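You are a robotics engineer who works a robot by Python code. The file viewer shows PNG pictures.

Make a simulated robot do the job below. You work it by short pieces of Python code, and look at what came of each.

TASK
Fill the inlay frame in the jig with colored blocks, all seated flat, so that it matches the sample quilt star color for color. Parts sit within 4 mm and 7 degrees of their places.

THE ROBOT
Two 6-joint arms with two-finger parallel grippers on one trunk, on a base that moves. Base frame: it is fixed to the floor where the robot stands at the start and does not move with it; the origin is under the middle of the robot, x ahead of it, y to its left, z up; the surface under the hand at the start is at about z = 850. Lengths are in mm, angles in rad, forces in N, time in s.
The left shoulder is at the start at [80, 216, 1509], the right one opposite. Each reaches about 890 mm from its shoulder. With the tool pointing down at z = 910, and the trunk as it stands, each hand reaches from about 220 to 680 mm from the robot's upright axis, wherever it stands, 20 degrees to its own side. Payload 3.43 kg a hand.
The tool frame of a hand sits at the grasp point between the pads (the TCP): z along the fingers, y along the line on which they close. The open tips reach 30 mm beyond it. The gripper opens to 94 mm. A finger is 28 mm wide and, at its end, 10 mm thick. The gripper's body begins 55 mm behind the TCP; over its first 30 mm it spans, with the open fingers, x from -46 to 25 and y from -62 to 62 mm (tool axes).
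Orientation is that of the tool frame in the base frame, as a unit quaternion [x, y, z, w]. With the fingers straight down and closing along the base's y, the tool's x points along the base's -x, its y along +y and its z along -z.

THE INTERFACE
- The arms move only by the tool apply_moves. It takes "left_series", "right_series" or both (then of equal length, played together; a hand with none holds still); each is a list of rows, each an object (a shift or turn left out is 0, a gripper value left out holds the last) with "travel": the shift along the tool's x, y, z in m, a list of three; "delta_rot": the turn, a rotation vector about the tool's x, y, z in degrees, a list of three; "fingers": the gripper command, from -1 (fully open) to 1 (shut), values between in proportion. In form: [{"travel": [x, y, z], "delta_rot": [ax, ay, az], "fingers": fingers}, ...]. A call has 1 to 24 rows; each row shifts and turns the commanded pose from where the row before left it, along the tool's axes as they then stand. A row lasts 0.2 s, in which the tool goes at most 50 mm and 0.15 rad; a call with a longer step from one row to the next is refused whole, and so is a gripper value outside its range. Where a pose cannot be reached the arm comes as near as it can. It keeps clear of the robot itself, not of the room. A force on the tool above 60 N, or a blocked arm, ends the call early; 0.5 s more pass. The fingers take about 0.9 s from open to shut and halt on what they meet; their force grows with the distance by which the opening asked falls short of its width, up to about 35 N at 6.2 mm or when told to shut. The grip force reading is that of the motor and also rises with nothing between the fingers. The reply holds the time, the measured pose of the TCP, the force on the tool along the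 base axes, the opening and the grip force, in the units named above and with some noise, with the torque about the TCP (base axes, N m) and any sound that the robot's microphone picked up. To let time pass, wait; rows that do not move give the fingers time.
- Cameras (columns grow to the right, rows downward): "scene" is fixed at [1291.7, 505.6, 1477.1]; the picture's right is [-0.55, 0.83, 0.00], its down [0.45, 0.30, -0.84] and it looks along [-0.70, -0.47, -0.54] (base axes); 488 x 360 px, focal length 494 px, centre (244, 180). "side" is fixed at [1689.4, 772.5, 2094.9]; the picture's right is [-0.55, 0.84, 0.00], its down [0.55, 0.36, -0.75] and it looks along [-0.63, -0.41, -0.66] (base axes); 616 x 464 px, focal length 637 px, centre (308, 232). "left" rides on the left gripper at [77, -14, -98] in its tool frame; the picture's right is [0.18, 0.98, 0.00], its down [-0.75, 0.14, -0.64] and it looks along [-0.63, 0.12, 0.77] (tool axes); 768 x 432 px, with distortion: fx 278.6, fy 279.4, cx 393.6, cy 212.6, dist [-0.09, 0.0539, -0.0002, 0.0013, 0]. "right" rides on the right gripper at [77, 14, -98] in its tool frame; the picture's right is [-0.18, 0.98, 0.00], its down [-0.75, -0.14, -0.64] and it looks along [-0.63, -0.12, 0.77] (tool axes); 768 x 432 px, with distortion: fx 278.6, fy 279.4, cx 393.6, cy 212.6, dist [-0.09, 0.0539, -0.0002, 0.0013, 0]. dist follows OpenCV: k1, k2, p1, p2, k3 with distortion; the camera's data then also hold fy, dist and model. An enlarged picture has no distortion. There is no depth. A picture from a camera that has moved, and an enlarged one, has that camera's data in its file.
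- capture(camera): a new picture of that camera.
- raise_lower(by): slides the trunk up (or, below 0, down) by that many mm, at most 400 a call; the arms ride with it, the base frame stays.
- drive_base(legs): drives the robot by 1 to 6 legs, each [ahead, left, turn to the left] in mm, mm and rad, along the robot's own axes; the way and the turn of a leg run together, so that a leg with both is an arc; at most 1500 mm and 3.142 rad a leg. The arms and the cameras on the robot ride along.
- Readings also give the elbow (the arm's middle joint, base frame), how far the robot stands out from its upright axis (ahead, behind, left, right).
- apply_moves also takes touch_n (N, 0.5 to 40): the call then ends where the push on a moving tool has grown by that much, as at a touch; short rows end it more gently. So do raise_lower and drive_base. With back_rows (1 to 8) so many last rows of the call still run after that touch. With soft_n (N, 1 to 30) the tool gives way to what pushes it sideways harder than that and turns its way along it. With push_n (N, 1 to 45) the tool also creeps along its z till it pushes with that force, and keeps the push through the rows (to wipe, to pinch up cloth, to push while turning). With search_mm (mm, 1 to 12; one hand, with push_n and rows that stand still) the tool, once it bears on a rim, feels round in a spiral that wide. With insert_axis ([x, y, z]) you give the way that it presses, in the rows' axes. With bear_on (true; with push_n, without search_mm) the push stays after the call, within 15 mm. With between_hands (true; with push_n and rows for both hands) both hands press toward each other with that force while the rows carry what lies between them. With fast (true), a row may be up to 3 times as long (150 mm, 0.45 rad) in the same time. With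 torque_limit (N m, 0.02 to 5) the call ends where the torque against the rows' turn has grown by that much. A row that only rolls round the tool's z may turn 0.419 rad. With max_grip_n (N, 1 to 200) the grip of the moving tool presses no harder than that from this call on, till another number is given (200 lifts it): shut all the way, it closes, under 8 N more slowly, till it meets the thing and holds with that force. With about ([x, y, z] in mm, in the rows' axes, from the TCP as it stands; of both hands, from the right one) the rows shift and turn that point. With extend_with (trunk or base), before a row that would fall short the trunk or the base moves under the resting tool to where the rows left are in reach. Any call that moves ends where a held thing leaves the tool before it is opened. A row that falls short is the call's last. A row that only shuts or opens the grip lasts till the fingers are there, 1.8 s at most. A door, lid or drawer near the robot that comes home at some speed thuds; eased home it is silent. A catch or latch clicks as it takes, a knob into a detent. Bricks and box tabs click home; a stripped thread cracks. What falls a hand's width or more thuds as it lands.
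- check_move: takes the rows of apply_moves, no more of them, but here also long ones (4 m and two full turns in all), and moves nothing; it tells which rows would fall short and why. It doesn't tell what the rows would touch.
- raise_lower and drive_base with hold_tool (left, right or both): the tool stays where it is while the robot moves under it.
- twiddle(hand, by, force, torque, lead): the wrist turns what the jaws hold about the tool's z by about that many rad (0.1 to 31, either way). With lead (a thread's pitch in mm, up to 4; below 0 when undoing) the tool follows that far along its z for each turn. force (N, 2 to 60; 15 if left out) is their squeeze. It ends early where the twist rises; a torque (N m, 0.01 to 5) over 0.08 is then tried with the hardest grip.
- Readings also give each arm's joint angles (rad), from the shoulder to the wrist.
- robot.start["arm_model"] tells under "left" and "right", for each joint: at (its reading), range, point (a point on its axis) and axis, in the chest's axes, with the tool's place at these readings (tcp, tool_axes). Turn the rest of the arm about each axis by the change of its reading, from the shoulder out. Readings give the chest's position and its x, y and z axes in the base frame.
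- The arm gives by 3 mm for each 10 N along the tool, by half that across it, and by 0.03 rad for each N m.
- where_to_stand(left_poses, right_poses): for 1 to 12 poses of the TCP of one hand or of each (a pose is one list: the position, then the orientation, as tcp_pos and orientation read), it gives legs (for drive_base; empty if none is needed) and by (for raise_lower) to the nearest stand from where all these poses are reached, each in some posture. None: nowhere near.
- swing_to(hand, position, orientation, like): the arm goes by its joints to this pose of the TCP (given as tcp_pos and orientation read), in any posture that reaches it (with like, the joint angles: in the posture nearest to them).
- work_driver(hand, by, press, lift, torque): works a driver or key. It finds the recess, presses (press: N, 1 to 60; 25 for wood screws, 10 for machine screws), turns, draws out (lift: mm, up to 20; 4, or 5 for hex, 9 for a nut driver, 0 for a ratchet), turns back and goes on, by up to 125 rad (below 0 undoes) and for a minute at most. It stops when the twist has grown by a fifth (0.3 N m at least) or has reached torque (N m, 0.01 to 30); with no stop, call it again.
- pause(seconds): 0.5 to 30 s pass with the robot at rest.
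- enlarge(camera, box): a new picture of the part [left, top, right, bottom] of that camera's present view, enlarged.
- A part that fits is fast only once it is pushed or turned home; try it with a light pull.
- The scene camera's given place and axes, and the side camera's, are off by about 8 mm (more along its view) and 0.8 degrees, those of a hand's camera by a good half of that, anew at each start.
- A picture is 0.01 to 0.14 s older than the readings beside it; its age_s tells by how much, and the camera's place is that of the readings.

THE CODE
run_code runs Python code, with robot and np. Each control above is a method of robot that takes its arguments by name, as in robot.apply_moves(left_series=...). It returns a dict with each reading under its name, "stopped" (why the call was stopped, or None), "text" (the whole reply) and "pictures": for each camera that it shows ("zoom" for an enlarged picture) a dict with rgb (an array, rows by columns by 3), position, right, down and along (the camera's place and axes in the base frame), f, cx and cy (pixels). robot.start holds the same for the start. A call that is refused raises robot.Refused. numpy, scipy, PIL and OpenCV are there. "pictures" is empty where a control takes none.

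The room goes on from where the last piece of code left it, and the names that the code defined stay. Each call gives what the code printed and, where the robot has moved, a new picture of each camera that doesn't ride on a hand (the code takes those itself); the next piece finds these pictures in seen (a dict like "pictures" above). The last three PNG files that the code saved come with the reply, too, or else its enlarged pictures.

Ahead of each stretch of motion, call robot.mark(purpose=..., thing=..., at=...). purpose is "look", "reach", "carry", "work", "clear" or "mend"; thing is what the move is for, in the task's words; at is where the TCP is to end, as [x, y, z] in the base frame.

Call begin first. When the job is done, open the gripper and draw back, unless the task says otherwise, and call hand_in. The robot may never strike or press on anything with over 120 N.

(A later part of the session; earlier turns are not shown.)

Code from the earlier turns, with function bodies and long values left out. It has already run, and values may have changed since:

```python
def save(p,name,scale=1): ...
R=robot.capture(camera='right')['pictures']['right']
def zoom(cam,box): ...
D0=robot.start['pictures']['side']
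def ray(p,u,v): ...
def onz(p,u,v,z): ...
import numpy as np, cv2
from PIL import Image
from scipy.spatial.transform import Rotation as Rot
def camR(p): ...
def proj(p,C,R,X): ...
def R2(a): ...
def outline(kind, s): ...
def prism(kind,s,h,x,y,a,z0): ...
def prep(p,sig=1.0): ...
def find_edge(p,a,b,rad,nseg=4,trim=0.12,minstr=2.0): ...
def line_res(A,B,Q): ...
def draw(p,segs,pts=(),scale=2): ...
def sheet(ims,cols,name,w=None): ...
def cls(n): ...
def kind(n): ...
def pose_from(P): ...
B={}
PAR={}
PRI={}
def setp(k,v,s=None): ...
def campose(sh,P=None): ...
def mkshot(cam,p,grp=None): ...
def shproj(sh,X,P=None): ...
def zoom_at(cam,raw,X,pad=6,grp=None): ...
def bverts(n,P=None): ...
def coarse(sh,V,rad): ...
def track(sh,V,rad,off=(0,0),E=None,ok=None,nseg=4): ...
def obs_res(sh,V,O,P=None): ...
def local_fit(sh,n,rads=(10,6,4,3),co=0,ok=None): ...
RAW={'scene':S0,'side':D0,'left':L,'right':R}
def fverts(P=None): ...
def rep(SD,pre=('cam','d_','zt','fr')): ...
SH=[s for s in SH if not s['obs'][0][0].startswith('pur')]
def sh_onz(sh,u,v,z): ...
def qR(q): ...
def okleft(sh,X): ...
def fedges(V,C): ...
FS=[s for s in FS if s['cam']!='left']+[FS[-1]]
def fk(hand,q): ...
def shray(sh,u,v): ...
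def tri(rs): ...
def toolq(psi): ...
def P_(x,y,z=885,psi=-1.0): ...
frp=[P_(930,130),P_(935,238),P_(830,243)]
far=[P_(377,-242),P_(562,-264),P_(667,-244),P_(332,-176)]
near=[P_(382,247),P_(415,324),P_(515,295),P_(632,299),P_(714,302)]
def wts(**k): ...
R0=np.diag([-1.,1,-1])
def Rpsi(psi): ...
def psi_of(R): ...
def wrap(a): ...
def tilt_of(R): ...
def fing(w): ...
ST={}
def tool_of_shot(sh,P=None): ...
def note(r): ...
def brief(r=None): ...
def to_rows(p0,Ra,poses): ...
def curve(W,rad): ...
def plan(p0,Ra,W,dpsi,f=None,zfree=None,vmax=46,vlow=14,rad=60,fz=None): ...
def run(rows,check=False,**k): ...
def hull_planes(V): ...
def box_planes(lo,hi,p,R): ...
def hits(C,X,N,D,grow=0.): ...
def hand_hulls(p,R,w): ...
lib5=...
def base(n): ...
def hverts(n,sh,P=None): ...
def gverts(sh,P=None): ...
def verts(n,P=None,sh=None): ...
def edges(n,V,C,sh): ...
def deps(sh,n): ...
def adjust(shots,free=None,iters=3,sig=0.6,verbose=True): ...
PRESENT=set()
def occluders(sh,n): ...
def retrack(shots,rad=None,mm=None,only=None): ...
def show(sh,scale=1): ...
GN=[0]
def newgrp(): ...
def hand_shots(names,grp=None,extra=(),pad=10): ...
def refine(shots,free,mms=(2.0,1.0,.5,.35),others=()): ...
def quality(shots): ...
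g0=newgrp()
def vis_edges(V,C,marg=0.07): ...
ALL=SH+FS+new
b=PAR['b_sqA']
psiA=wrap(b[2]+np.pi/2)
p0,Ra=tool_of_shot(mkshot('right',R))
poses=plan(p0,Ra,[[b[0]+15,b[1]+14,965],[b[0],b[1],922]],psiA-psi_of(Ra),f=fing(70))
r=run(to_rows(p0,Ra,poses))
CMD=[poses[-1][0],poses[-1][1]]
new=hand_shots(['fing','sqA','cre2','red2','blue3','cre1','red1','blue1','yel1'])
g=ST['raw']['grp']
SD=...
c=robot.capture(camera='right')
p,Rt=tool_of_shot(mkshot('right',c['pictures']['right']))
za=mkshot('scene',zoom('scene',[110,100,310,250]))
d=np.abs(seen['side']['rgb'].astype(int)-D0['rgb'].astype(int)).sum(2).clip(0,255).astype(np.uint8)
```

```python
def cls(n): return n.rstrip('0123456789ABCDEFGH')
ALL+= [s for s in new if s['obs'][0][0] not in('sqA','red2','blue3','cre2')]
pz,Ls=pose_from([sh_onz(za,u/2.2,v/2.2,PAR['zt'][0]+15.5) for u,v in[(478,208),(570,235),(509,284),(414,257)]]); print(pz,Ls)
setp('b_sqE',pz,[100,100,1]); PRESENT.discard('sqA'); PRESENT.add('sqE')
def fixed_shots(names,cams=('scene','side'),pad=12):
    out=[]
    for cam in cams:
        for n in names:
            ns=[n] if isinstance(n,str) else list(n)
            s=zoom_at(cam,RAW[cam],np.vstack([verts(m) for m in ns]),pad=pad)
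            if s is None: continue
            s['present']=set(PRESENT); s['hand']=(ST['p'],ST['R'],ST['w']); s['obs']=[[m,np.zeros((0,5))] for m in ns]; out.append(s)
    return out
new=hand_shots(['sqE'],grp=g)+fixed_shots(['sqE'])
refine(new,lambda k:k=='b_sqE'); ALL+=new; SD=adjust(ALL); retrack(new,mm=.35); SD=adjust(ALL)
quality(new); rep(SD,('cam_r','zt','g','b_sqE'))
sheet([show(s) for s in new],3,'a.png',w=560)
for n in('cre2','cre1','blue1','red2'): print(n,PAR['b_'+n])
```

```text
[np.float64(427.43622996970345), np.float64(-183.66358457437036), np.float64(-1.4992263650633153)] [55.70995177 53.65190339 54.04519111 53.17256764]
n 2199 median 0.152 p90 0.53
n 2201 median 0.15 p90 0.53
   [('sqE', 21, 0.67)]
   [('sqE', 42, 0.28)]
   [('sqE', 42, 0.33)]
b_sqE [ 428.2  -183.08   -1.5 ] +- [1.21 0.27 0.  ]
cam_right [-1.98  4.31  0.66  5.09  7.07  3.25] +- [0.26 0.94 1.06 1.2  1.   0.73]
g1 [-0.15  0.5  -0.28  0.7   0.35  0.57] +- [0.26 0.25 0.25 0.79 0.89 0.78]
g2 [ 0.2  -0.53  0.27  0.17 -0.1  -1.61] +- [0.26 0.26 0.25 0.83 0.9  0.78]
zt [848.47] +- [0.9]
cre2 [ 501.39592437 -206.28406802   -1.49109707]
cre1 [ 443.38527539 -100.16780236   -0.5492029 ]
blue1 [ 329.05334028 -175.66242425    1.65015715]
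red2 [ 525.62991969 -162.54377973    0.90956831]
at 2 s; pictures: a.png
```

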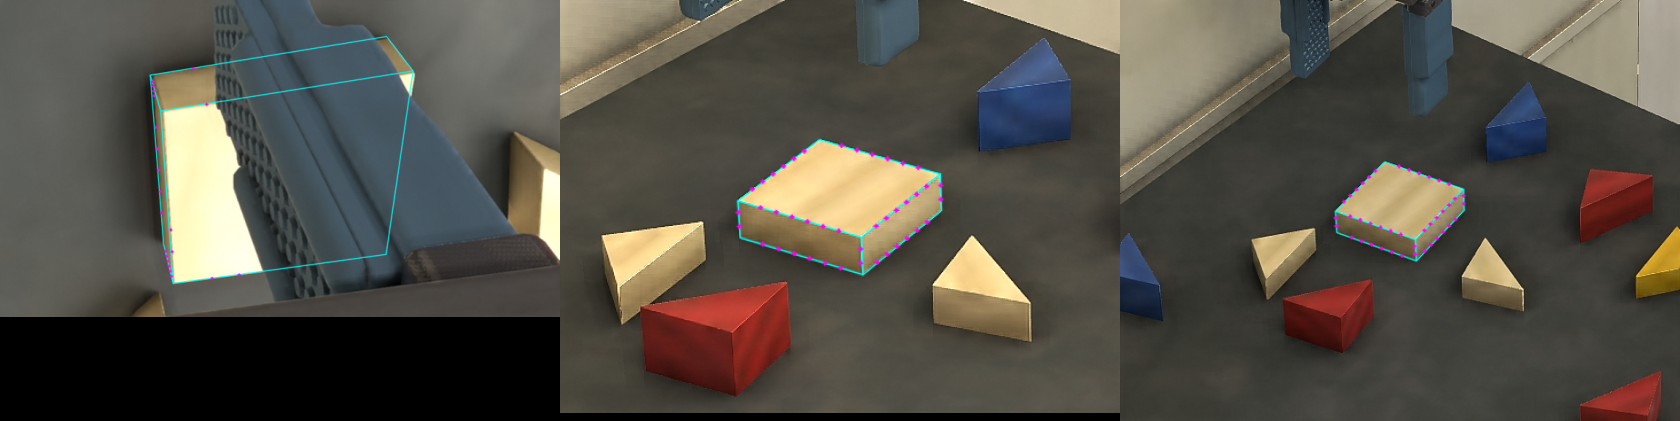

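```python
lib6=r'''
def seg_d(p,a,b):
    d=b-a; t=np.clip((p-a)@d/(d@d),0,1); return np.linalg.norm(p-a-t*d)
def poly_gap(A,Bp):
    sep=-1e9
    for P,Q in((A,Bp),(Bp,A)):
        c=P.mean(0)
        for i in range(len(P)):
            d=P[(i+1)%len(P)]-P[i]; n=np.array([d[1],-d[0]])/np.linalg.norm(d)
            if n@(P[i]-c)<0: n=-n
            sep=max(sep,((Q-P[i])@n).min())
    if sep<=0: return sep
    return min(seg_d(p,Q[i],Q[(i+1)%len(Q)]) for P,Q in((A,Bp),(Bp,A)) for p in P for i in range(len(Q)))
def foot(n): V=verts(n); return V[:len(V)//2,:2]
def finger_polys(xy,psi,w,th=12):
    return [np.array([[-14,s*w/2],[14,s*w/2],[14,s*(w/2+th)],[-14,s*(w/2+th)]])@R2(psi).T+xy[:2] for s in(1,-1)]
def finger_clear(xy,psi,w,skip=(),ztip=None):
    out=[(round(poly_gap(F,foot(n)),1),n) for F in finger_polys(np.array(xy),psi,w) for n in PRESENT if n not in skip and '#' not in n and (ztip is None or verts(n)[0,2]>ztip)]
    return sorted(out)[:3]
def now():
    p,Rt=tool_of_shot(ST['raw']); return p,Rt
LOG=[]
def logpose(tag):
    s2=dict(ST['raw']); s2['grp']=None; p,Rt=tool_of_shot(s2); p2,R2_=now()
    print(tag,'pic-cmd',(p-CMD[0]).round(2),round(np.degrees(wrap(psi_of(Rt)-psi_of(CMD[1]))),2),'| read-cmd',(ST['p']-CMD[0]).round(2),'| fit-pic',(p2-p).round(2),'tilt',tilt_of(Rt).round(2))
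def go(poses,**k):
    r=run(to_rows(CMD[0],CMD[1],poses),**k)
    if k.get('check'): return
    if r.get('stopped'): CMD[:]=[ST['p'].copy(),Rpsi(psi_of(ST['R']))]
    else: CMD[:]=[poses[-1][0],poses[-1][1]]
    return r
'''
open('lib6.py','w').write(lib6); exec(lib6)
b=PAR['b_sqE']; psiA=wrap(b[2]+np.pi/2); print(finger_clear(b,psiA,70,['sqE']))
poses=plan(CMD[0],CMD[1],[[b[0]-12,b[1]-12,921],[b[0],b[1],908]],psiA-psi_of(CMD[1]),vmax=35)
robot.mark(purpose='reach',thing='cream square block',at=[b[0],b[1],886])
r=go(poses); brief()
new=hand_shots(['fing','sqE','cre2','red2','cre1','red1','yel1','red3'])
logpose('hover')
g=ST['raw']['grp']
refine(new,lambda k:k==g); SD=adjust(ALL+new); retrack(new,mm=.35); SD=adjust(ALL+new)
quality(new); rep(SD,('cam_r','zt','g','b_sqE','fg'))
sheet([show(s) for s in new]+[ST['raw']['p']['rgb']],3,'a.png',w=560)
```

```text
[(np.float64(13.2), 'cre1'), (np.float64(31.7), 'cre2'), (np.float64(56.5), 'red1')]
t 3.5 tcp [426.8, -183.5, 906.9] psi 4.01 tilt [-0.12  0.23] F [-0.8, -0.1, -0.8] w 70.1 gf 0.0 chest 1508.5
hover pic-cmd [-1.27 -0.15 -0.77] 0.16 | read-cmd [-1.4  -0.42 -1.1 ] | fit-pic [0. 0. 0.] tilt [-0.03  0.23]
n 2293 median 0.155 p90 0.59
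n 2307 median 0.156 p90 0.6
   [('fing', 4, 2.01)]
   [('fing', 4, 0.29)]
   [('sqE', 34, 0.25)]
   [('cre2', 28, 0.13)]
   [('red2', 2, 1.82)]
   [('cre1', 8, 0.14)]
   [('yel1', 13, 0.38)]
   [('red3', 13, 0.23)]
b_sqE [ 428.94 -182.99   -1.51] +- [1.18 0.22 0.  ]
cam_right [-2.    4.24  0.61  3.69  7.46  2.65] +- [0.25 0.92 1.02 0.97 0.83 0.61]
fg [14.18  0.42 30.  ] +- [1.17 0.22 0.01]
g1 [-0.09  0.38 -0.23  0.54  0.81 -0.31] +- [0.24 0.22 0.24 0.68 0.81 0.67]
g2 [ 0.48 -0.56  0.15 -0.22 -0.32 -1.76] +- [0.23 0.22 0.22 0.76 0.86 0.71]
g3 [-0.34  0.15  0.05  0.57 -0.29  1.08] +- [0.21 0.2  0.22 0.72 0.82 0.67]
zt [848.29] +- [0.81]
at 3 s; pictures: scene, side, a.png
```

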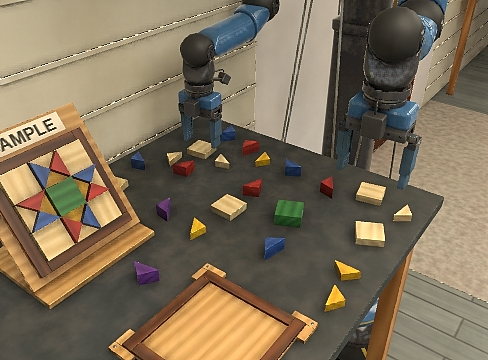

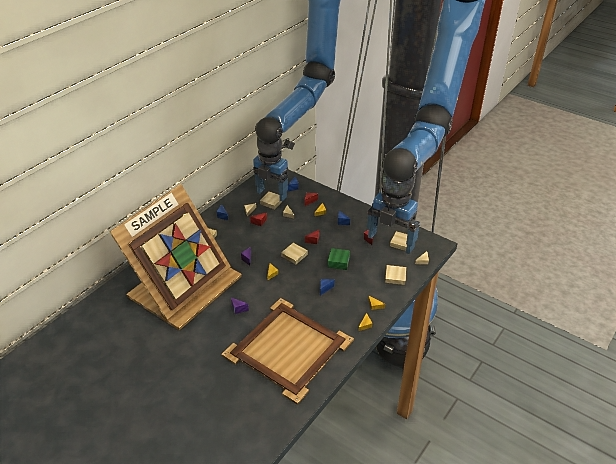

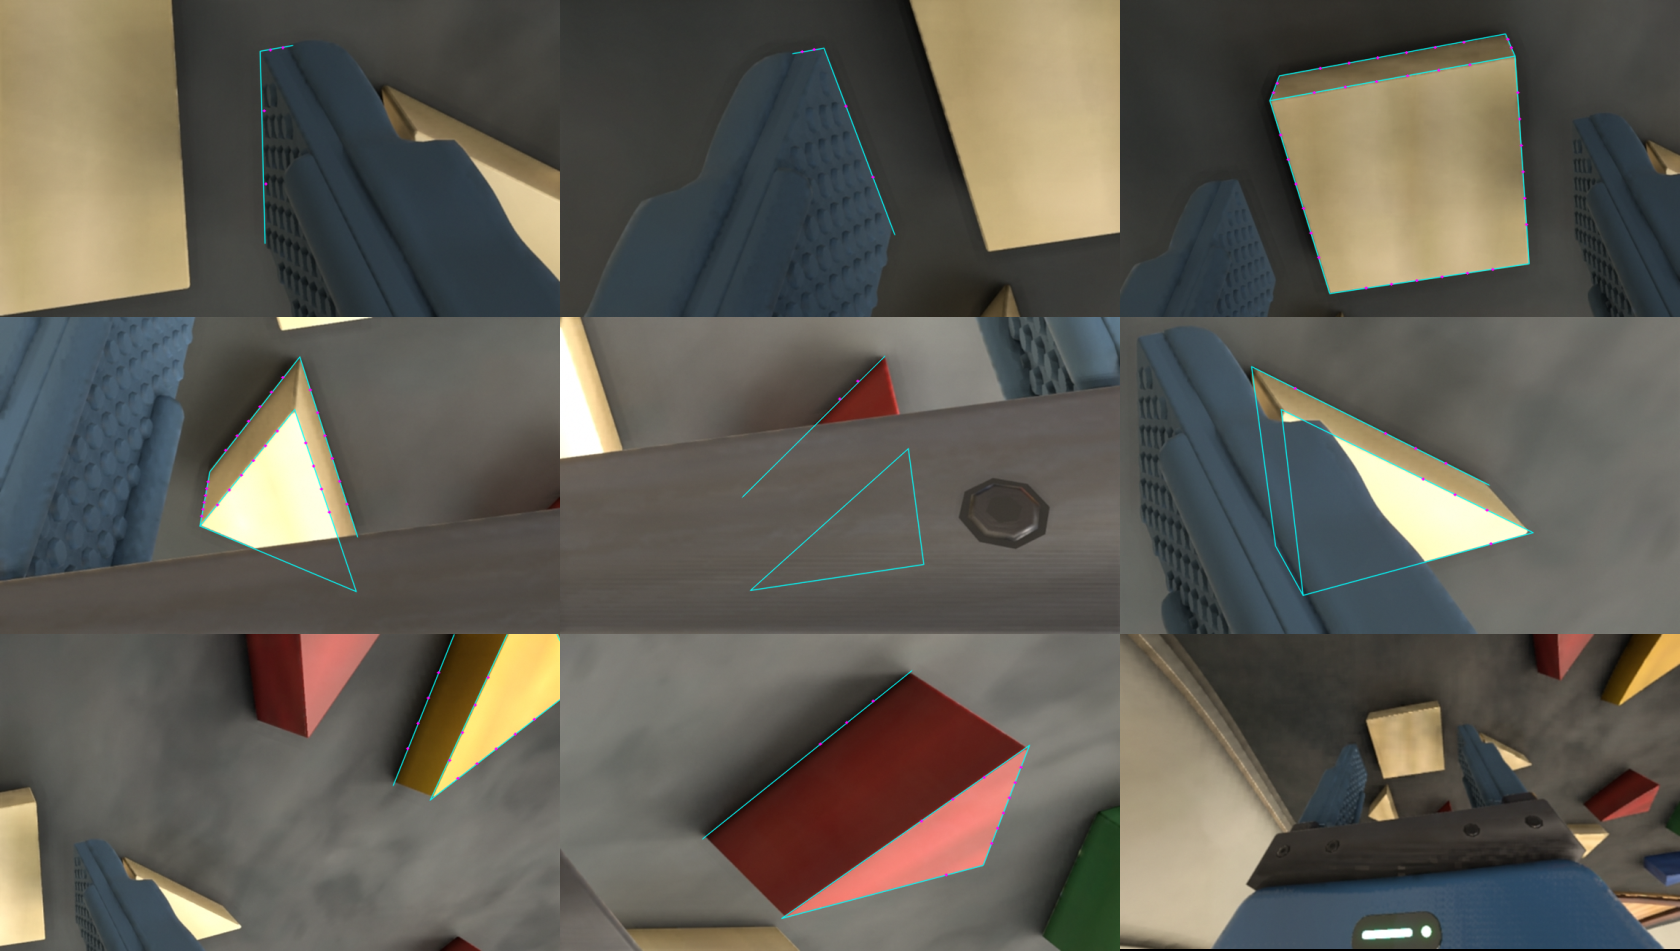

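```python
ALL+=new
def rel_cmd(pt,psi):
    """commanded pose that brings the tool from where the last picture shows it to pt, psi"""
    p,Rt=now(); return CMD[0]+(np.array(pt)-p), psi_of(CMD[1])+wrap(psi-psi_of(Rt))
def line(pa,psa,pb,psb,fr,f=None,frxy=None):
    out=[]
    for i,t in enumerate(fr):
        u=t if frxy is None else frxy[i]
        out.append((np.r_[pa[:2]+(pb-pa)[:2]*u,pa[2]+(pb-pa)[2]*t],Rpsi(psa+wrap(psb-psa)*u),f))
    return out
b=PAR['b_sqE']; zt=PAR['zt'][0]
pc,ps=rel_cmd([b[0],b[1],zt+37.5],wrap(b[2]+np.pi/2))
poses=line(CMD[0],psi_of(CMD[1]),pc,ps,[.35,.72,.93,1],frxy=[.6,1,1,1])
poses.append((pc,Rpsi(ps),1.0))
r=go(poses,max_grip_n=12); brief()
new=hand_shots(['fing','sqE','cre2']); logpose('grip'); g=ST['raw']['grp']
refine([s for s in new if s['obs'][0][0]=='cre2'],lambda k:k==g); retrack(new,mm=.6); quality(new); print(now()[0],PAR[g])
gripshots=new
sheet([show(s) for s in new]+[ST['raw']['p']['rgb']],2,'a.png',w=700)
```

```text
t 6.2 tcp [429.8, -184.5, 886.4] psi 3.55 tilt [-0.12  0.11] F [0.8, 0.2, 0.7] w 52.9 gf 10.7 chest 1508.5
grip pic-cmd [-0.83 -0.01 -0.38] 0.09 | read-cmd [-0.71 -1.38 -0.1 ] | fit-pic [0. 0. 0.] tilt [-0.13  0.08]
   [('fing', 5, 0.76)]
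   [('sqE', 28, 1.05)]
   [('cre2', 8, 0.26)]
[ 429.46537825 -183.09803128  885.89275245] [-0.17313429  0.02056704 -0.18215618  0.18205125  0.46594896 -0.02309752]
at 6 s; pictures: scene, side, a.png
```

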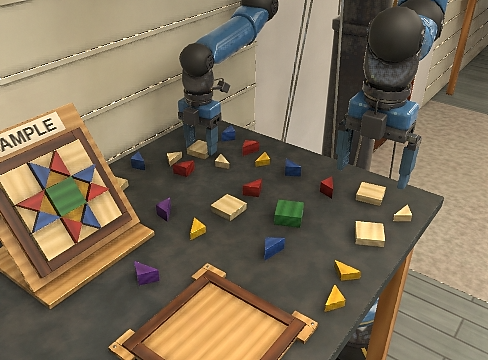

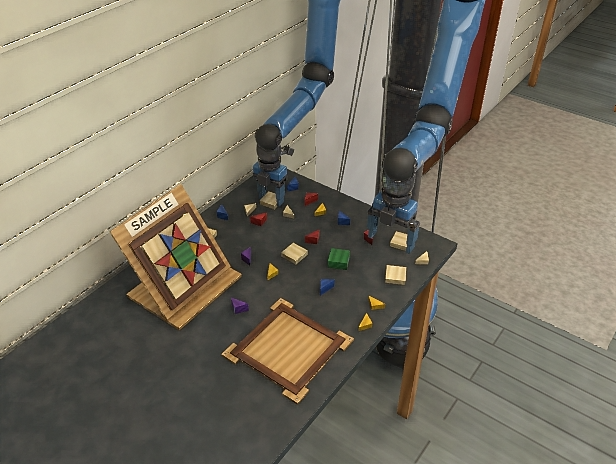

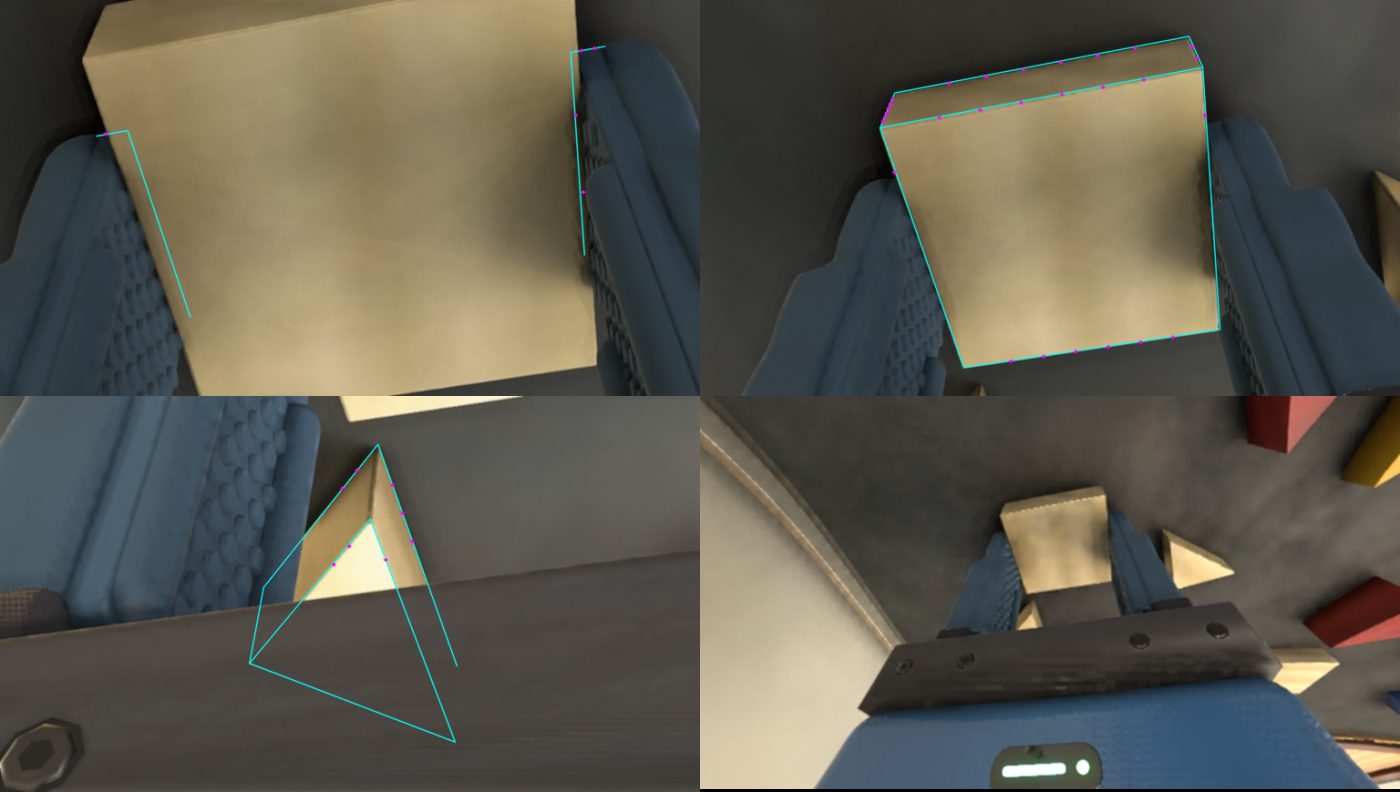

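```python
def take(n):
    """move block n from the table into the hand model"""
    p,Rt=now(); b=PAR['b_'+n]; Q=(Rt@R0).T; d=PAR['d_'+cls(n)]
    t=Q@(np.array([b[0],b[1],PAR['zt'][0]+d[1]])-p)
    setp('h_'+n+'#',[t[0],t[1],t[2],wrap(b[2]-psi_of(Rt)),0,0],[3,2,1.0,.05,.01,.02])
    PRESENT.discard(n); PRESENT.add(n+'#')
take('sqE')
s=[x for x in gripshots if x['obs'][0][0]=='sqE'][0]; s['obs']=[['sqE#',np.zeros((0,5))]]; s['present']=set(PRESENT)
SD=refine([s],lambda k:k=='h_sqE#',mms=(.6,.35)); print(PAR['h_sqE#'].round(3),SD); quality([s])
robot.mark(purpose='carry',thing='cream square block',at=[935,238,900])
poses=plan(CMD[0],CMD[1],[CMD[0]+[0,0,50],CMD[0]+[25,10,154]],0,zfree=CMD[0][2]+12)
r=go(poses); brief()
def twist(dx,dy,th):
    if abs(th)<1e-6: return [dx,dy,0.]
    V=np.array([[np.sin(th),-(1-np.cos(th))],[1-np.cos(th),np.sin(th)]])/th
    a=np.linalg.solve(V,[dx,dy]); return [float(a[0]),float(a[1]),float(th)]
legs=[[60.,600.,0.],twist(598,183,np.radians(-35))]; print(legs)
r=note(robot.drive_base(legs=legs)); print(r['text'])
```

```text
[ -0.214  -0.078 -22.045  -1.569  -0.     -0.005] {'h_sqE#': array([0.09096054, 0.08816811, 0.21197076, 0.00487796, 0.0080386 , 0.00403841])}
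   [('sqE#', 28, 0.07)]
t 7.8 tcp [454.6, -175.2, 1040.0] psi 3.55 tilt [-0.12  0.11] F [-0.6, 0.0, -1.1] w 52.8 gf 10.4 chest 1508.5
[[60.0, 600.0, 0.0], [523.3935180144258, 359.9223630400135, -0.6108652381980153]]
STOPPED: stopped in leg 1: the robot was blocked (the scanner: something stands in the base's way); the commanded pose is now the measured one
t: 13.9
left_tcp_pos: [607.7, 515.8, 1063.9]
left_orientation: [0.001, 1.0, 0.0, 0.001]
left_contact_force: [-0.1, -0.7, 0.5]
left_moment: [-0.01, 0.0, 0.02]
left_grip_width: 93.9
left_gripper_force: 0.1
left_joint angles: [0.164, 0.48, 0.0, 1.412, 0.0, -1.892, -0.164]
left_elbow: [298.8, 463.4, 1203.9]
right_tcp_pos: [476.2, 41.5, 1040.4]
right_orientation: [-0.031, 1.0, 0.001, -0.001]
right_contact_force: [-0.5, 0.0, -0.5]
right_moment: [0.02, 0.02, 0.03]
right_grip_width: 52.8
right_gripper_force: 9.9
right_joint angles: [-0.108, 0.094, 0.0, 1.888, 0.003, -1.986, 0.047]
right_elbow: [171.9, 5.0, 1150.9]
trunk travel left (down, up): [-840.0, 0.0]
robot x, y, heading: [20.7, 215.6, 0.002]
stands out: [633.0, 356.0, 361.0, 349.0]
chest position: [22.7, 215.3, 1508.1]
chest axes: [[1.0, -0.0003, -0.0003], [0.0003, 1.0, -0.0001], [0.0003, 0.0001, 1.0]]
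stops so far: 1
stopped in leg 1: the robot was blocked (the scanner: something stands in the base's way); the commanded pose is now the measured one
at 14 s; pictures: scene, side
```

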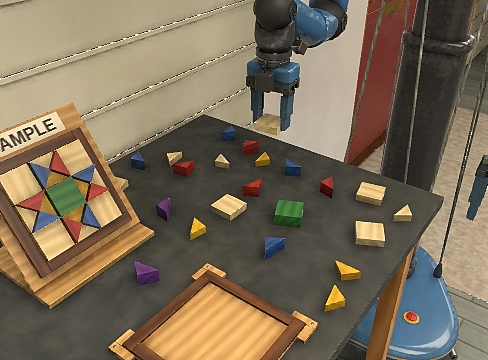

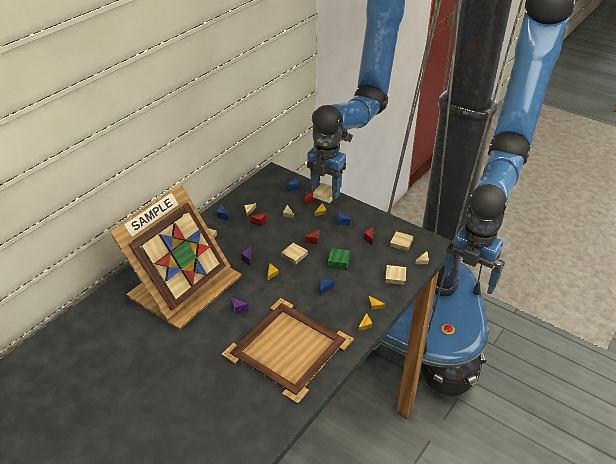

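```python
CMD[:]=[ST['p'].copy(),Rpsi(psi_of(ST['R']))]
zb=mkshot('side',zoom('side',[350,230,530,430])); 
im=cv2.resize(zb['p']['rgb'],None,fx=2,fy=2,interpolation=cv2.INTER_CUBIC)
bx,by_,bh=ST['r']['robot x, y, heading']
def circ(sh,im,c,r,z,col,sc=2):
    t=np.linspace(0,2*np.pi,73); X=np.c_[c[0]+r*np.cos(t),c[1]+r*np.sin(t),np.full(73,z)]
    uv=(shproj(sh,X)*sc).astype(np.int32); cv2.polylines(im,[uv],False,col,1)
for r_ in(200,300,400): circ(zb,im,(bx,by_),r_,0,(0,255,255))
for r_ in(300,): circ(zb,im,(bx,by_),r_,220,(255,0,255))
Image.fromarray(im).save('a.png')
zc=mkshot('scene',zoom('scene',[330,220,488,360])); save(zc['p'],'b.png',2)
Lc=robot.capture(camera='left')['pictures']['left']; save(Lc,'c.png',1.3)
```

```text
at 14 s; pictures: a.png, b.png, c.png
```

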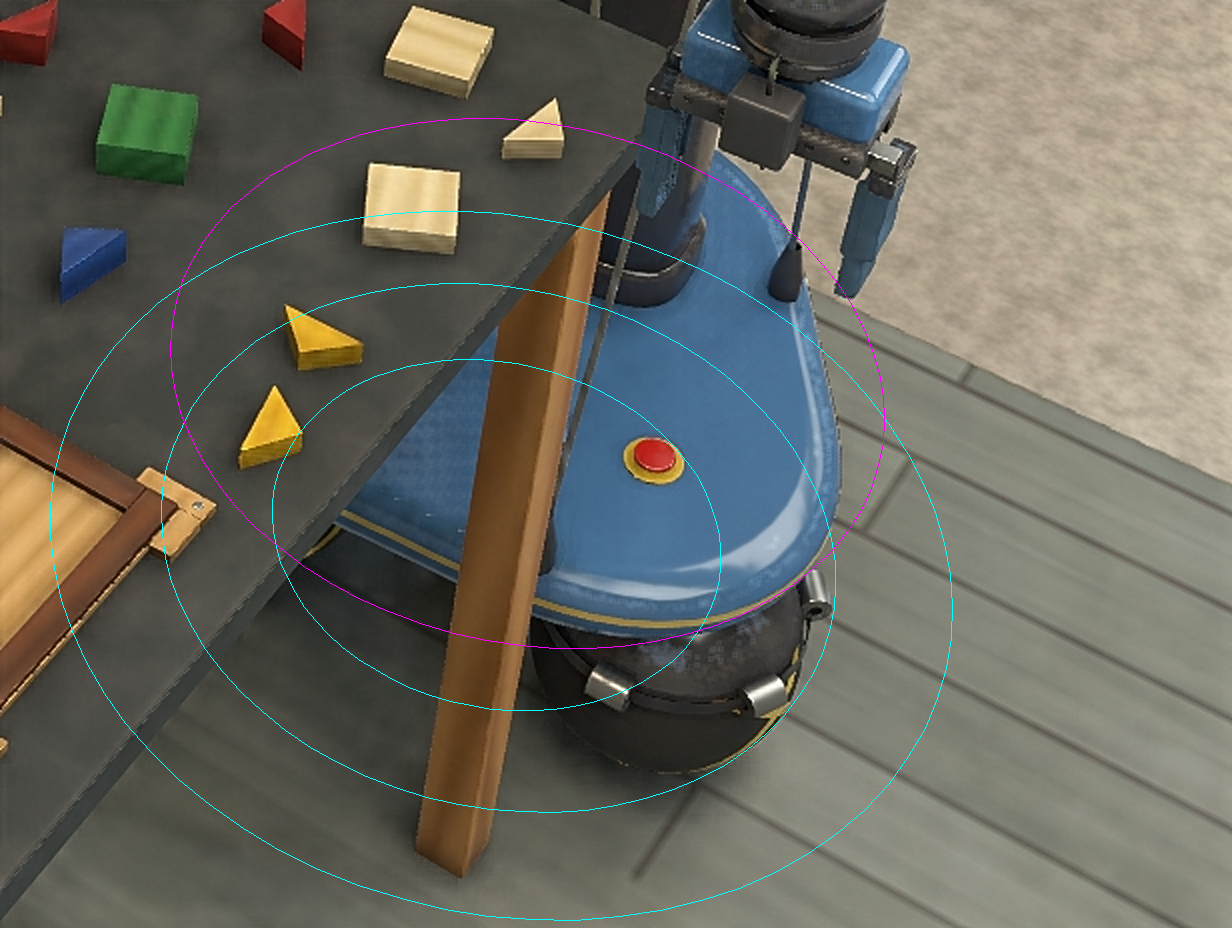

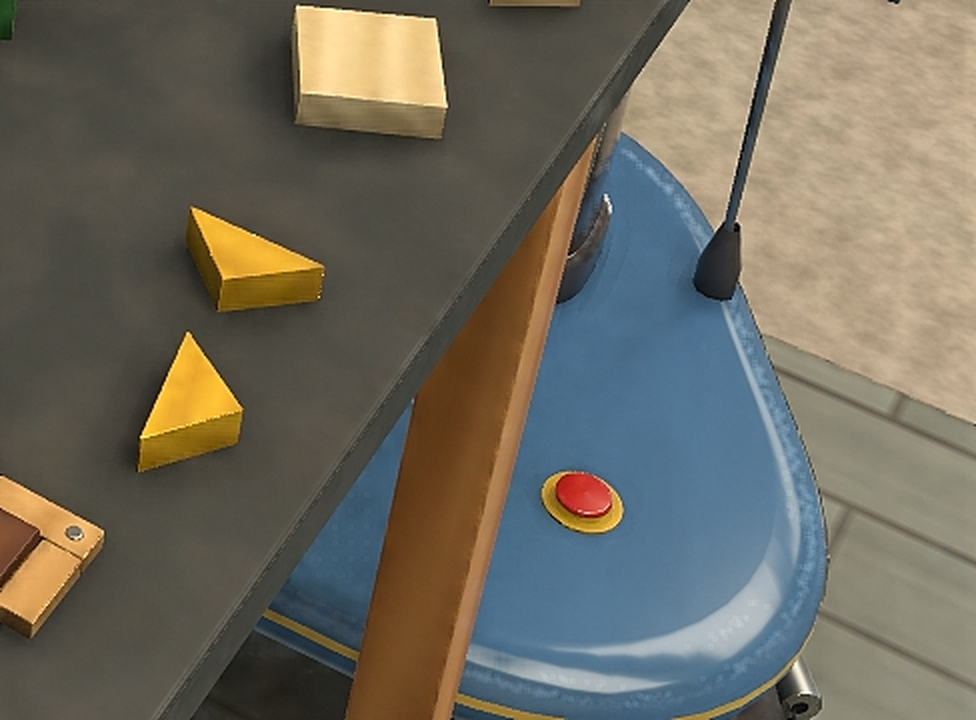

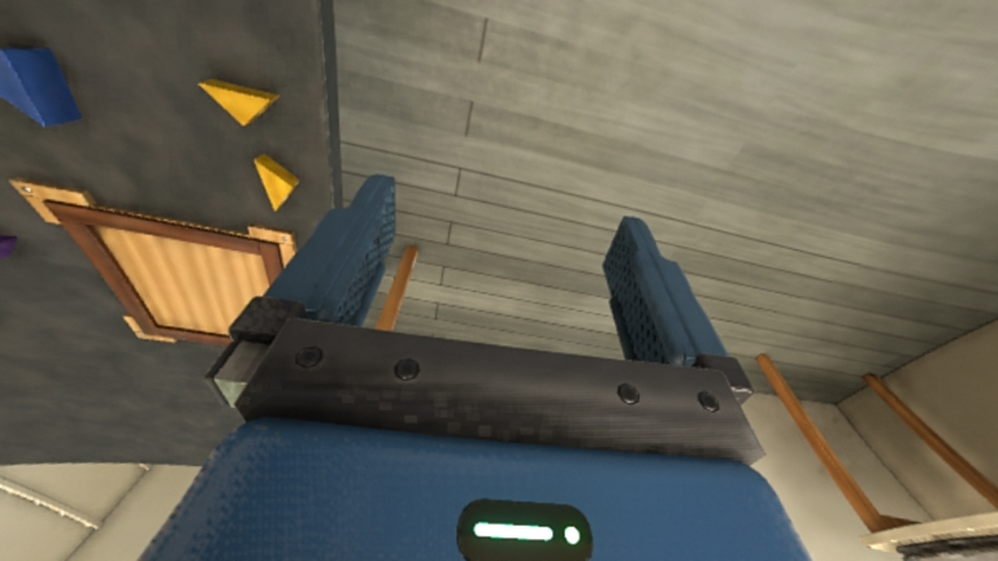

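```python
zd=mkshot('side',zoom('side',[340,0,616,330])); save(zd['p'],'a.png',2)
ze=mkshot('scene',zoom('scene',[300,0,488,300])); save(ze['p'],'b.png',2.4)
for nm,ps in dict(B=frp+far[1:],A=frp+near).items():
    print(nm,robot.where_to_stand(right_poses=ps)['text'])
```

```text
B legs: None
by: None
A legs: None
by: None
at 14 s; pictures: scene, side, a.png, b.png
```

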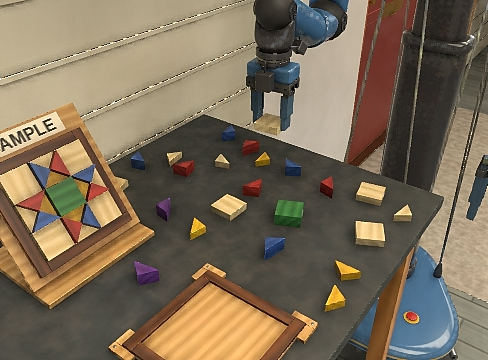

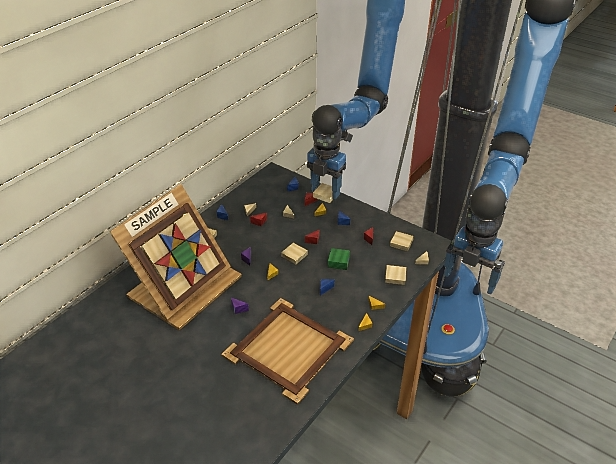

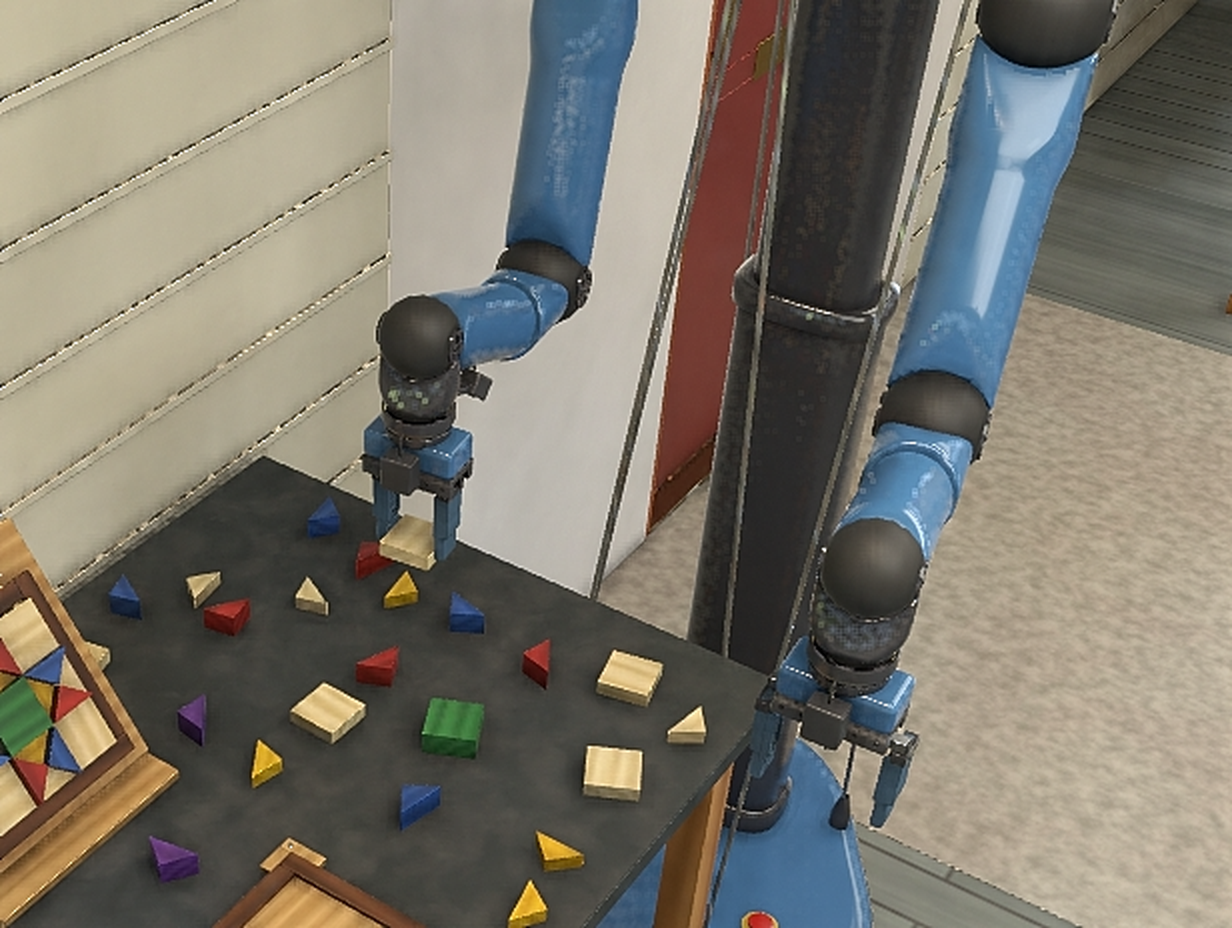

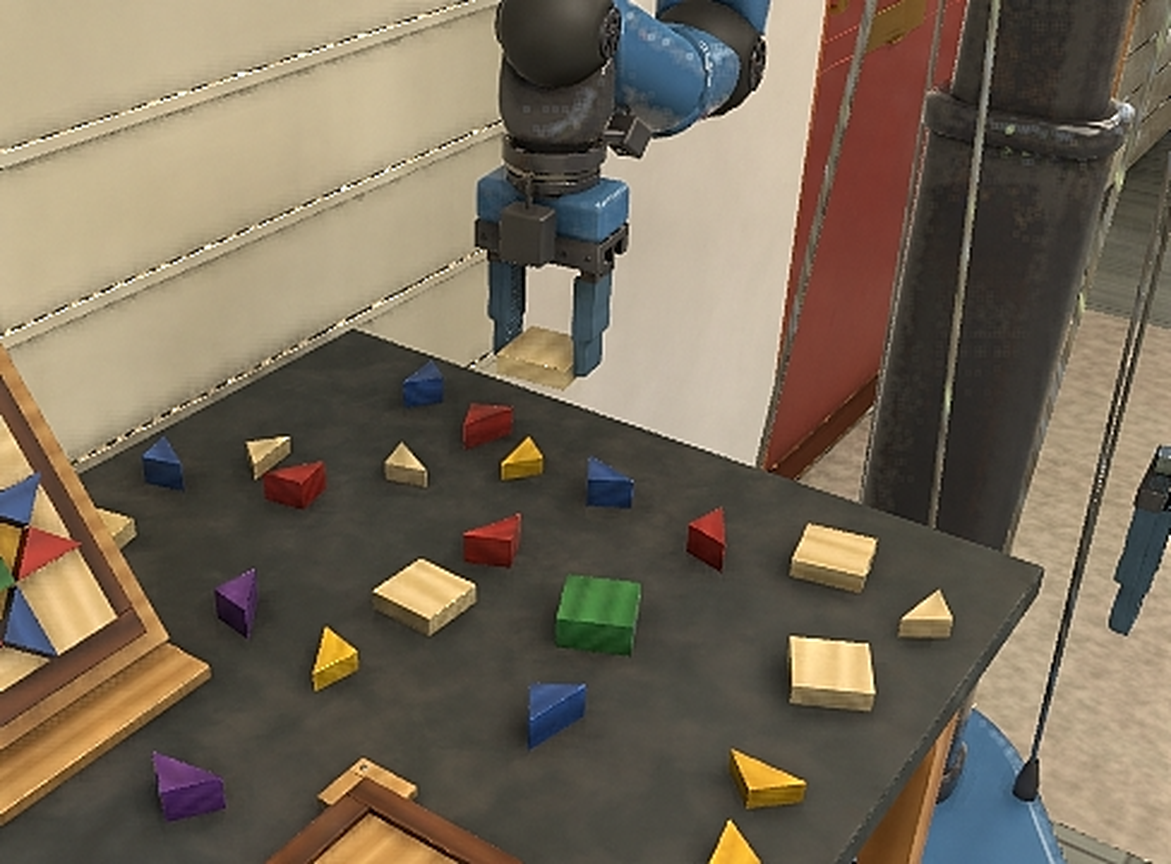

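```python
bx,by_,bh=ST['r']['robot x, y, heading']
legs=[[-40-bx,400-by_,0.],[140.,320.,0.],twist(558,60,np.radians(-35))]; print(legs)
robot.mark(purpose='carry',thing='cream square block',at=[935,238,900])
r=note(robot.drive_base(legs=legs)); print(r['text'])
```

```text
[[-60.7, 184.4, 0.0], [140.0, 320.0, 0.0], [522.2133898753399, 228.553911889642, -0.6108652381980153]]
t: 22.5
left_tcp_pos: [1310.8, 680.7, 1063.7]
left_orientation: [0.305, 0.952, 0.001, -0.002]
left_contact_force: [0.4, 0.1, 0.8]
left_moment: [-0.01, 0.03, -0.01]
left_grip_width: 93.9
left_gripper_force: 0.0
left_joint angles: [0.164, 0.48, 0.0, 1.412, 0.0, -1.892, -0.164]
left_elbow: [1030.2, 817.5, 1209.8]
right_tcp_pos: [928.4, 371.2, 1038.9]
right_orientation: [0.275, 0.961, 0.001, -0.001]
right_contact_force: [0.7, 0.5, -0.7]
right_moment: [-0.02, 0.0, 0.01]
right_grip_width: 52.8
right_gripper_force: 10.8
right_joint angles: [-0.108, 0.096, 0.0, 1.888, 0.003, -1.986, 0.047]
right_elbow: [660.3, 522.1, 1152.7]
trunk travel left (down, up): [-840.0, 0.0]
robot x, y, heading: [659.4, 775.8, -0.623]
stands out: [633.0, 400.0, 362.0, 347.0]
chest position: [661.5, 776.8, 1507.2]
chest axes: [[0.8136, -0.5815, -0.0007], [0.5815, 0.8136, -0.0001], [0.0006, -0.0004, 1.0]]
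stops so far: 1
at 23 s; pictures: scene, side
```

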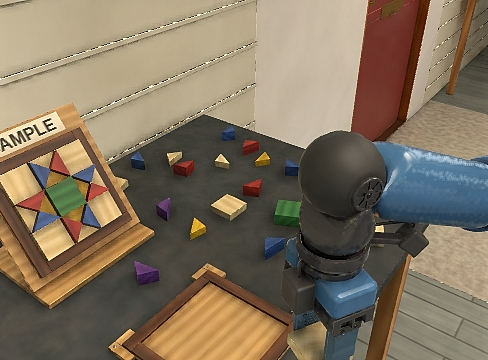

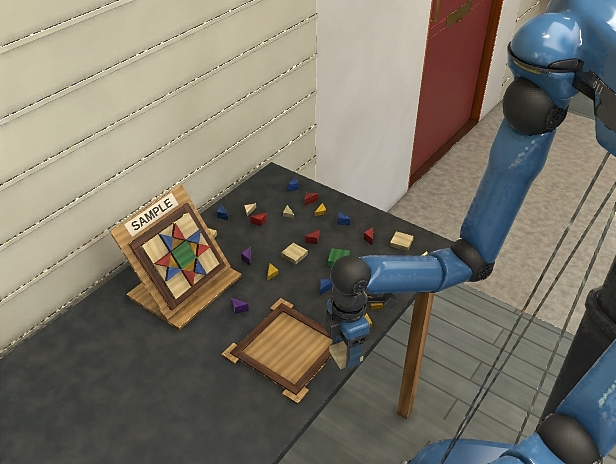

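```python
new=hand_shots(['sqE#','frame','yel3','yel4','blue4','yel2','pur2','sqB'],pad=16)
g=ST['raw']['grp']; s2=dict(ST['raw']); s2['grp']=None; p,Rt=tool_of_shot(s2); print(p,np.degrees(psi_of(Rt)),tilt_of(Rt))
retrack(new,mm=3)
sheet([show(s) for s in new]+[ST['raw']['p']['rgb']],3,'a.png',w=560)
```

```text
[ 930.70453185  372.75726427 1039.41413606] -31.876739294814904 [-0.00488549  0.19969032]
at 23 s; pictures: a.png
```

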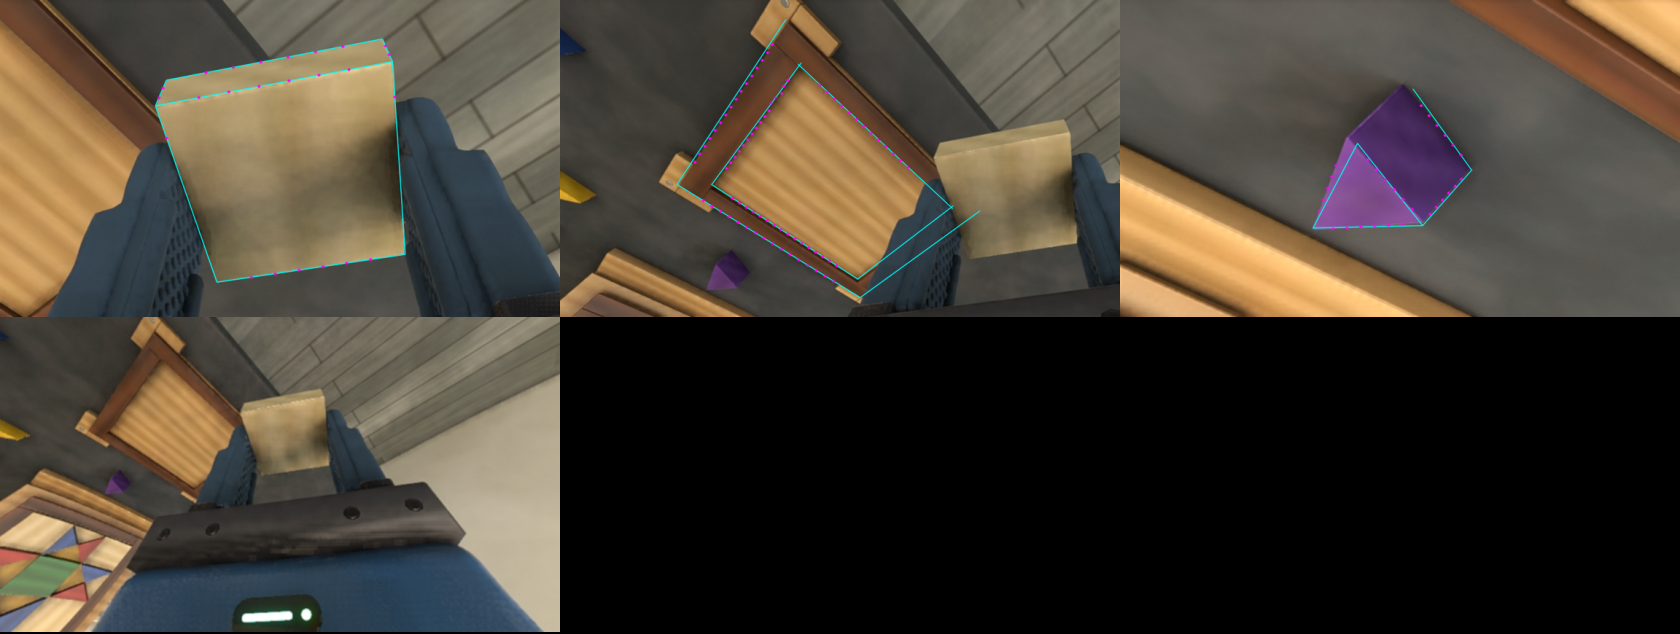

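```python
new=[s for s in new if s['obs'][0][0]!='pur2']
for mm in(3,1.5,.8,.6):
    retrack(new,mm=mm); SD=adjust(ALL+new,sig=max(.6,mm),verbose=False)
quality(new); rep(SD,('cam_r','zt','g','fr','h_')); ALL+=new
def F2W(u,v):
    x,y,a=PAR['fr']; return R2(a)@np.array([u,v])+[x,y]
def W2F(p):
    x,y,a=PAR['fr']; return R2(-a)@(np.array(p[:2])-[x,y])
def zfloor(): return PAR['zt'][0]+PAR['fr_d'][2]
def tool_for(n,xy,yaw,zbot):
    """tool place and psi that put held block n at xy, yaw, with its bottom at zbot"""
    h=PAR['h_'+n+'#']; H=PAR['d_'+cls(n)][1]; psi=yaw-h[3]
    return np.r_[np.array(xy)-R2(psi)@h[:2], zbot+H-h[2]],psi
robot.mark(purpose='carry',thing='cream square block',at=[*F2W(54.7,-54.7),891])
r=note(robot.raise_lower(by=-100)); brief()
_=hand_shots([]); p,Rt=now(); CMD[:]=[p,Rpsi(psi_of(Rt))]
fa=PAR['fr'][2]
pt,ps=tool_for('sqE',F2W(53.2,-53.2),fa-np.pi/2,zfloor()+11); print(pt,np.degrees(ps))
poses=plan(CMD[0],CMD[1],[np.r_[pt[:2]+[0,25],935],pt],wrap(ps-psi_of(CMD[1])),zfree=915,rad=40)
print([q[0].round() for q in poses]); go(poses,check=True)
```

```text
[('sqE#', 24, 0.1)]
   [('frame', 77, 0.12)]
cam_right [-1.98  3.78  0.12  3.57  6.4   3.31] +- [0.22 0.78 0.84 0.9  0.68 0.57]
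fr [879.45 186.66  -0.06] +- [0.85 0.46 0.  ]
fr_d [163.77  19.67   5.09   9.97] +- [0.2  0.13 0.14 0.14]
g1 [ 0.01  0.29 -0.21  0.73  0.49 -0.54] +- [0.22 0.2  0.21 0.64 0.74 0.61]
g2 [ 0.44 -0.55  0.15 -0.12 -0.21 -1.83] +- [0.23 0.22 0.21 0.75 0.85 0.69]
g3 [-0.28  0.15 -0.    0.74 -0.33  0.92] +- [0.21 0.2  0.2  0.7  0.81 0.65]
g5 [-0.14  0.09  0.03 -0.07  0.39 -0.51] +- [0.29 0.29 0.28 0.81 0.94 0.89]
h_sqE# [ -0.82  -0.09 -22.08  -1.57  -0.    -0.01] +- [0.95 0.12 0.59 0.01 0.01 0.  ]
zt [848.18] +- [0.61]
t 24.3 tcp [927.7, 372.5, 940.0] psi -31.94 tilt [-0.08  0.14] F [-0.4, 0.5, -0.5] w 52.8 gf 9.8 chest 1407.2
[929.99279286 130.22675572 901.98309389] -3.635410274575729
[array([930., 349., 939.]), array([930., 306., 938.]), array([930., 263., 937.]), array([930., 220., 936.]), array([930., 177., 934.]), array([930., 140., 915.]), array([930., 134., 906.]), array([930., 130., 902.])]
every row is in reach
at 24 s; pictures: scene, side
```

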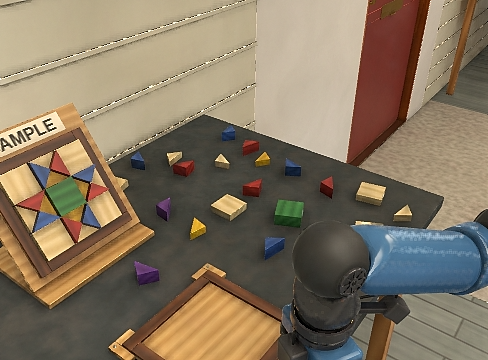

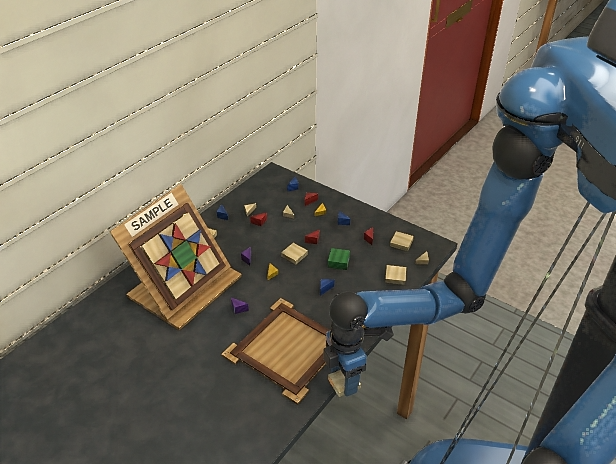

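```python
def frame_tiles(raw_grp=None,pts=None,size=45):
    """zooms of the rim near the given frame points"""
    s0=ST['raw']; out=[]
    for (u,v) in pts:
        c=np.r_[F2W(u,v),zfloor()]; X=c+np.array([[1,1,0],[1,-1,0],[-1,1,0],[-1,-1,0]])*size/2
        C,R=campose(s0)
        if (((X-C)@R)[:,2]).min()<30: continue
        uv=shproj(s0,c)
        if not(15<uv[0]<753 and 5<uv[1]<290): continue
        s=zoom_at('right',s0['p'],X,pad=4,grp=s0['grp'])
        if s is None: continue
        s['w']=s0['w']; s['present']=s0['present']; s['obs']=[['frame',np.zeros((0,5))]]; s['sig']=1.3; out.append(s)
    return out
RIM=[(82*a,82*b) for a in(-1,0,1) for b in(-1,0,1) if a or b]
r=go(poses); brief()
new=hand_shots(['sqE#']); new+=frame_tiles(pts=RIM); logpose('hover'); g=ST['raw']['grp']
for mm in(2.5,1.2,.6,.4):
    retrack(new,mm=mm); SD=adjust(ALL+new,sig=max(.6,mm*2),verbose=False)
quality(new); rep(SD,('cam_r','zt','g','fr','h_'))
V=verts('sqE#',None,new[0]); print([W2F(v).round(2) for v in V[4:]],(V[4:,2]-zfloor()).round(2))
sheet([show(s) for s in new]+[ST['raw']['p']['rgb']],3,'a.png',w=560)
```

```text
t 26.2 tcp [928.7, 130.0, 902.9] psi -3.78 tilt [0.01 0.23] F [-0.1, -0.8, -0.5] w 52.8 gf 9.9 chest 1407.2
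hover pic-cmd [-0.73 -0.24 -0.5 ] -0.12 | read-cmd [-1.29 -0.23  0.92] | fit-pic [0. 0. 0.] tilt [0.13 0.27]
   [('sqE#', 28, 0.1)]
   [('frame', 4, 0.36)]
   [('frame', 3, 1.49)]
   [('frame', 5, 1.57)]
   [('frame', 6, 1.49)]
cam_right [-2.02  3.76  0.15  3.93  6.51  3.37] +- [0.2  0.75 0.84 1.03 0.7  0.61]
fr [879.38 187.    -0.06] +- [0.84 0.31 0.  ]
fr_d [163.8   19.68   5.06  10.02] +- [0.18 0.14 0.14 0.14]
g1 [ 0.    0.31 -0.15  0.74  0.32 -0.17] +- [0.22 0.2  0.21 0.66 0.76 0.65]
g2 [ 0.44 -0.5   0.14 -0.24 -0.47 -1.59] +- [0.23 0.22 0.22 0.78 0.87 0.75]
g3 [-0.28  0.19  0.06  0.69 -0.32  1.17] +- [0.21 0.21 0.2  0.74 0.84 0.68]
g5 [-0.17  0.14  0.03  0.11  0.54 -0.48] +- [0.27 0.28 0.28 0.81 0.9  0.9 ]
g7 [ 0.06 -0.17 -0.11 -0.18  0.2  -0.34] +- [0.27 0.26 0.27 0.91 0.93 0.91]
h_sqE# [ -0.81  -0.09 -22.17  -1.57  -0.    -0.01] +- [0.88 0.11 0.66 0.   0.01 0.  ]
zt [848.14] +- [0.68]
[array([ 26.09, -27.03]), array([ 25.96, -80.6 ]), array([ 79.52, -80.74]), array([ 79.65, -27.17])] [10.22  9.99 10.5  10.73]
at 26 s; pictures: scene, side, a.png
```

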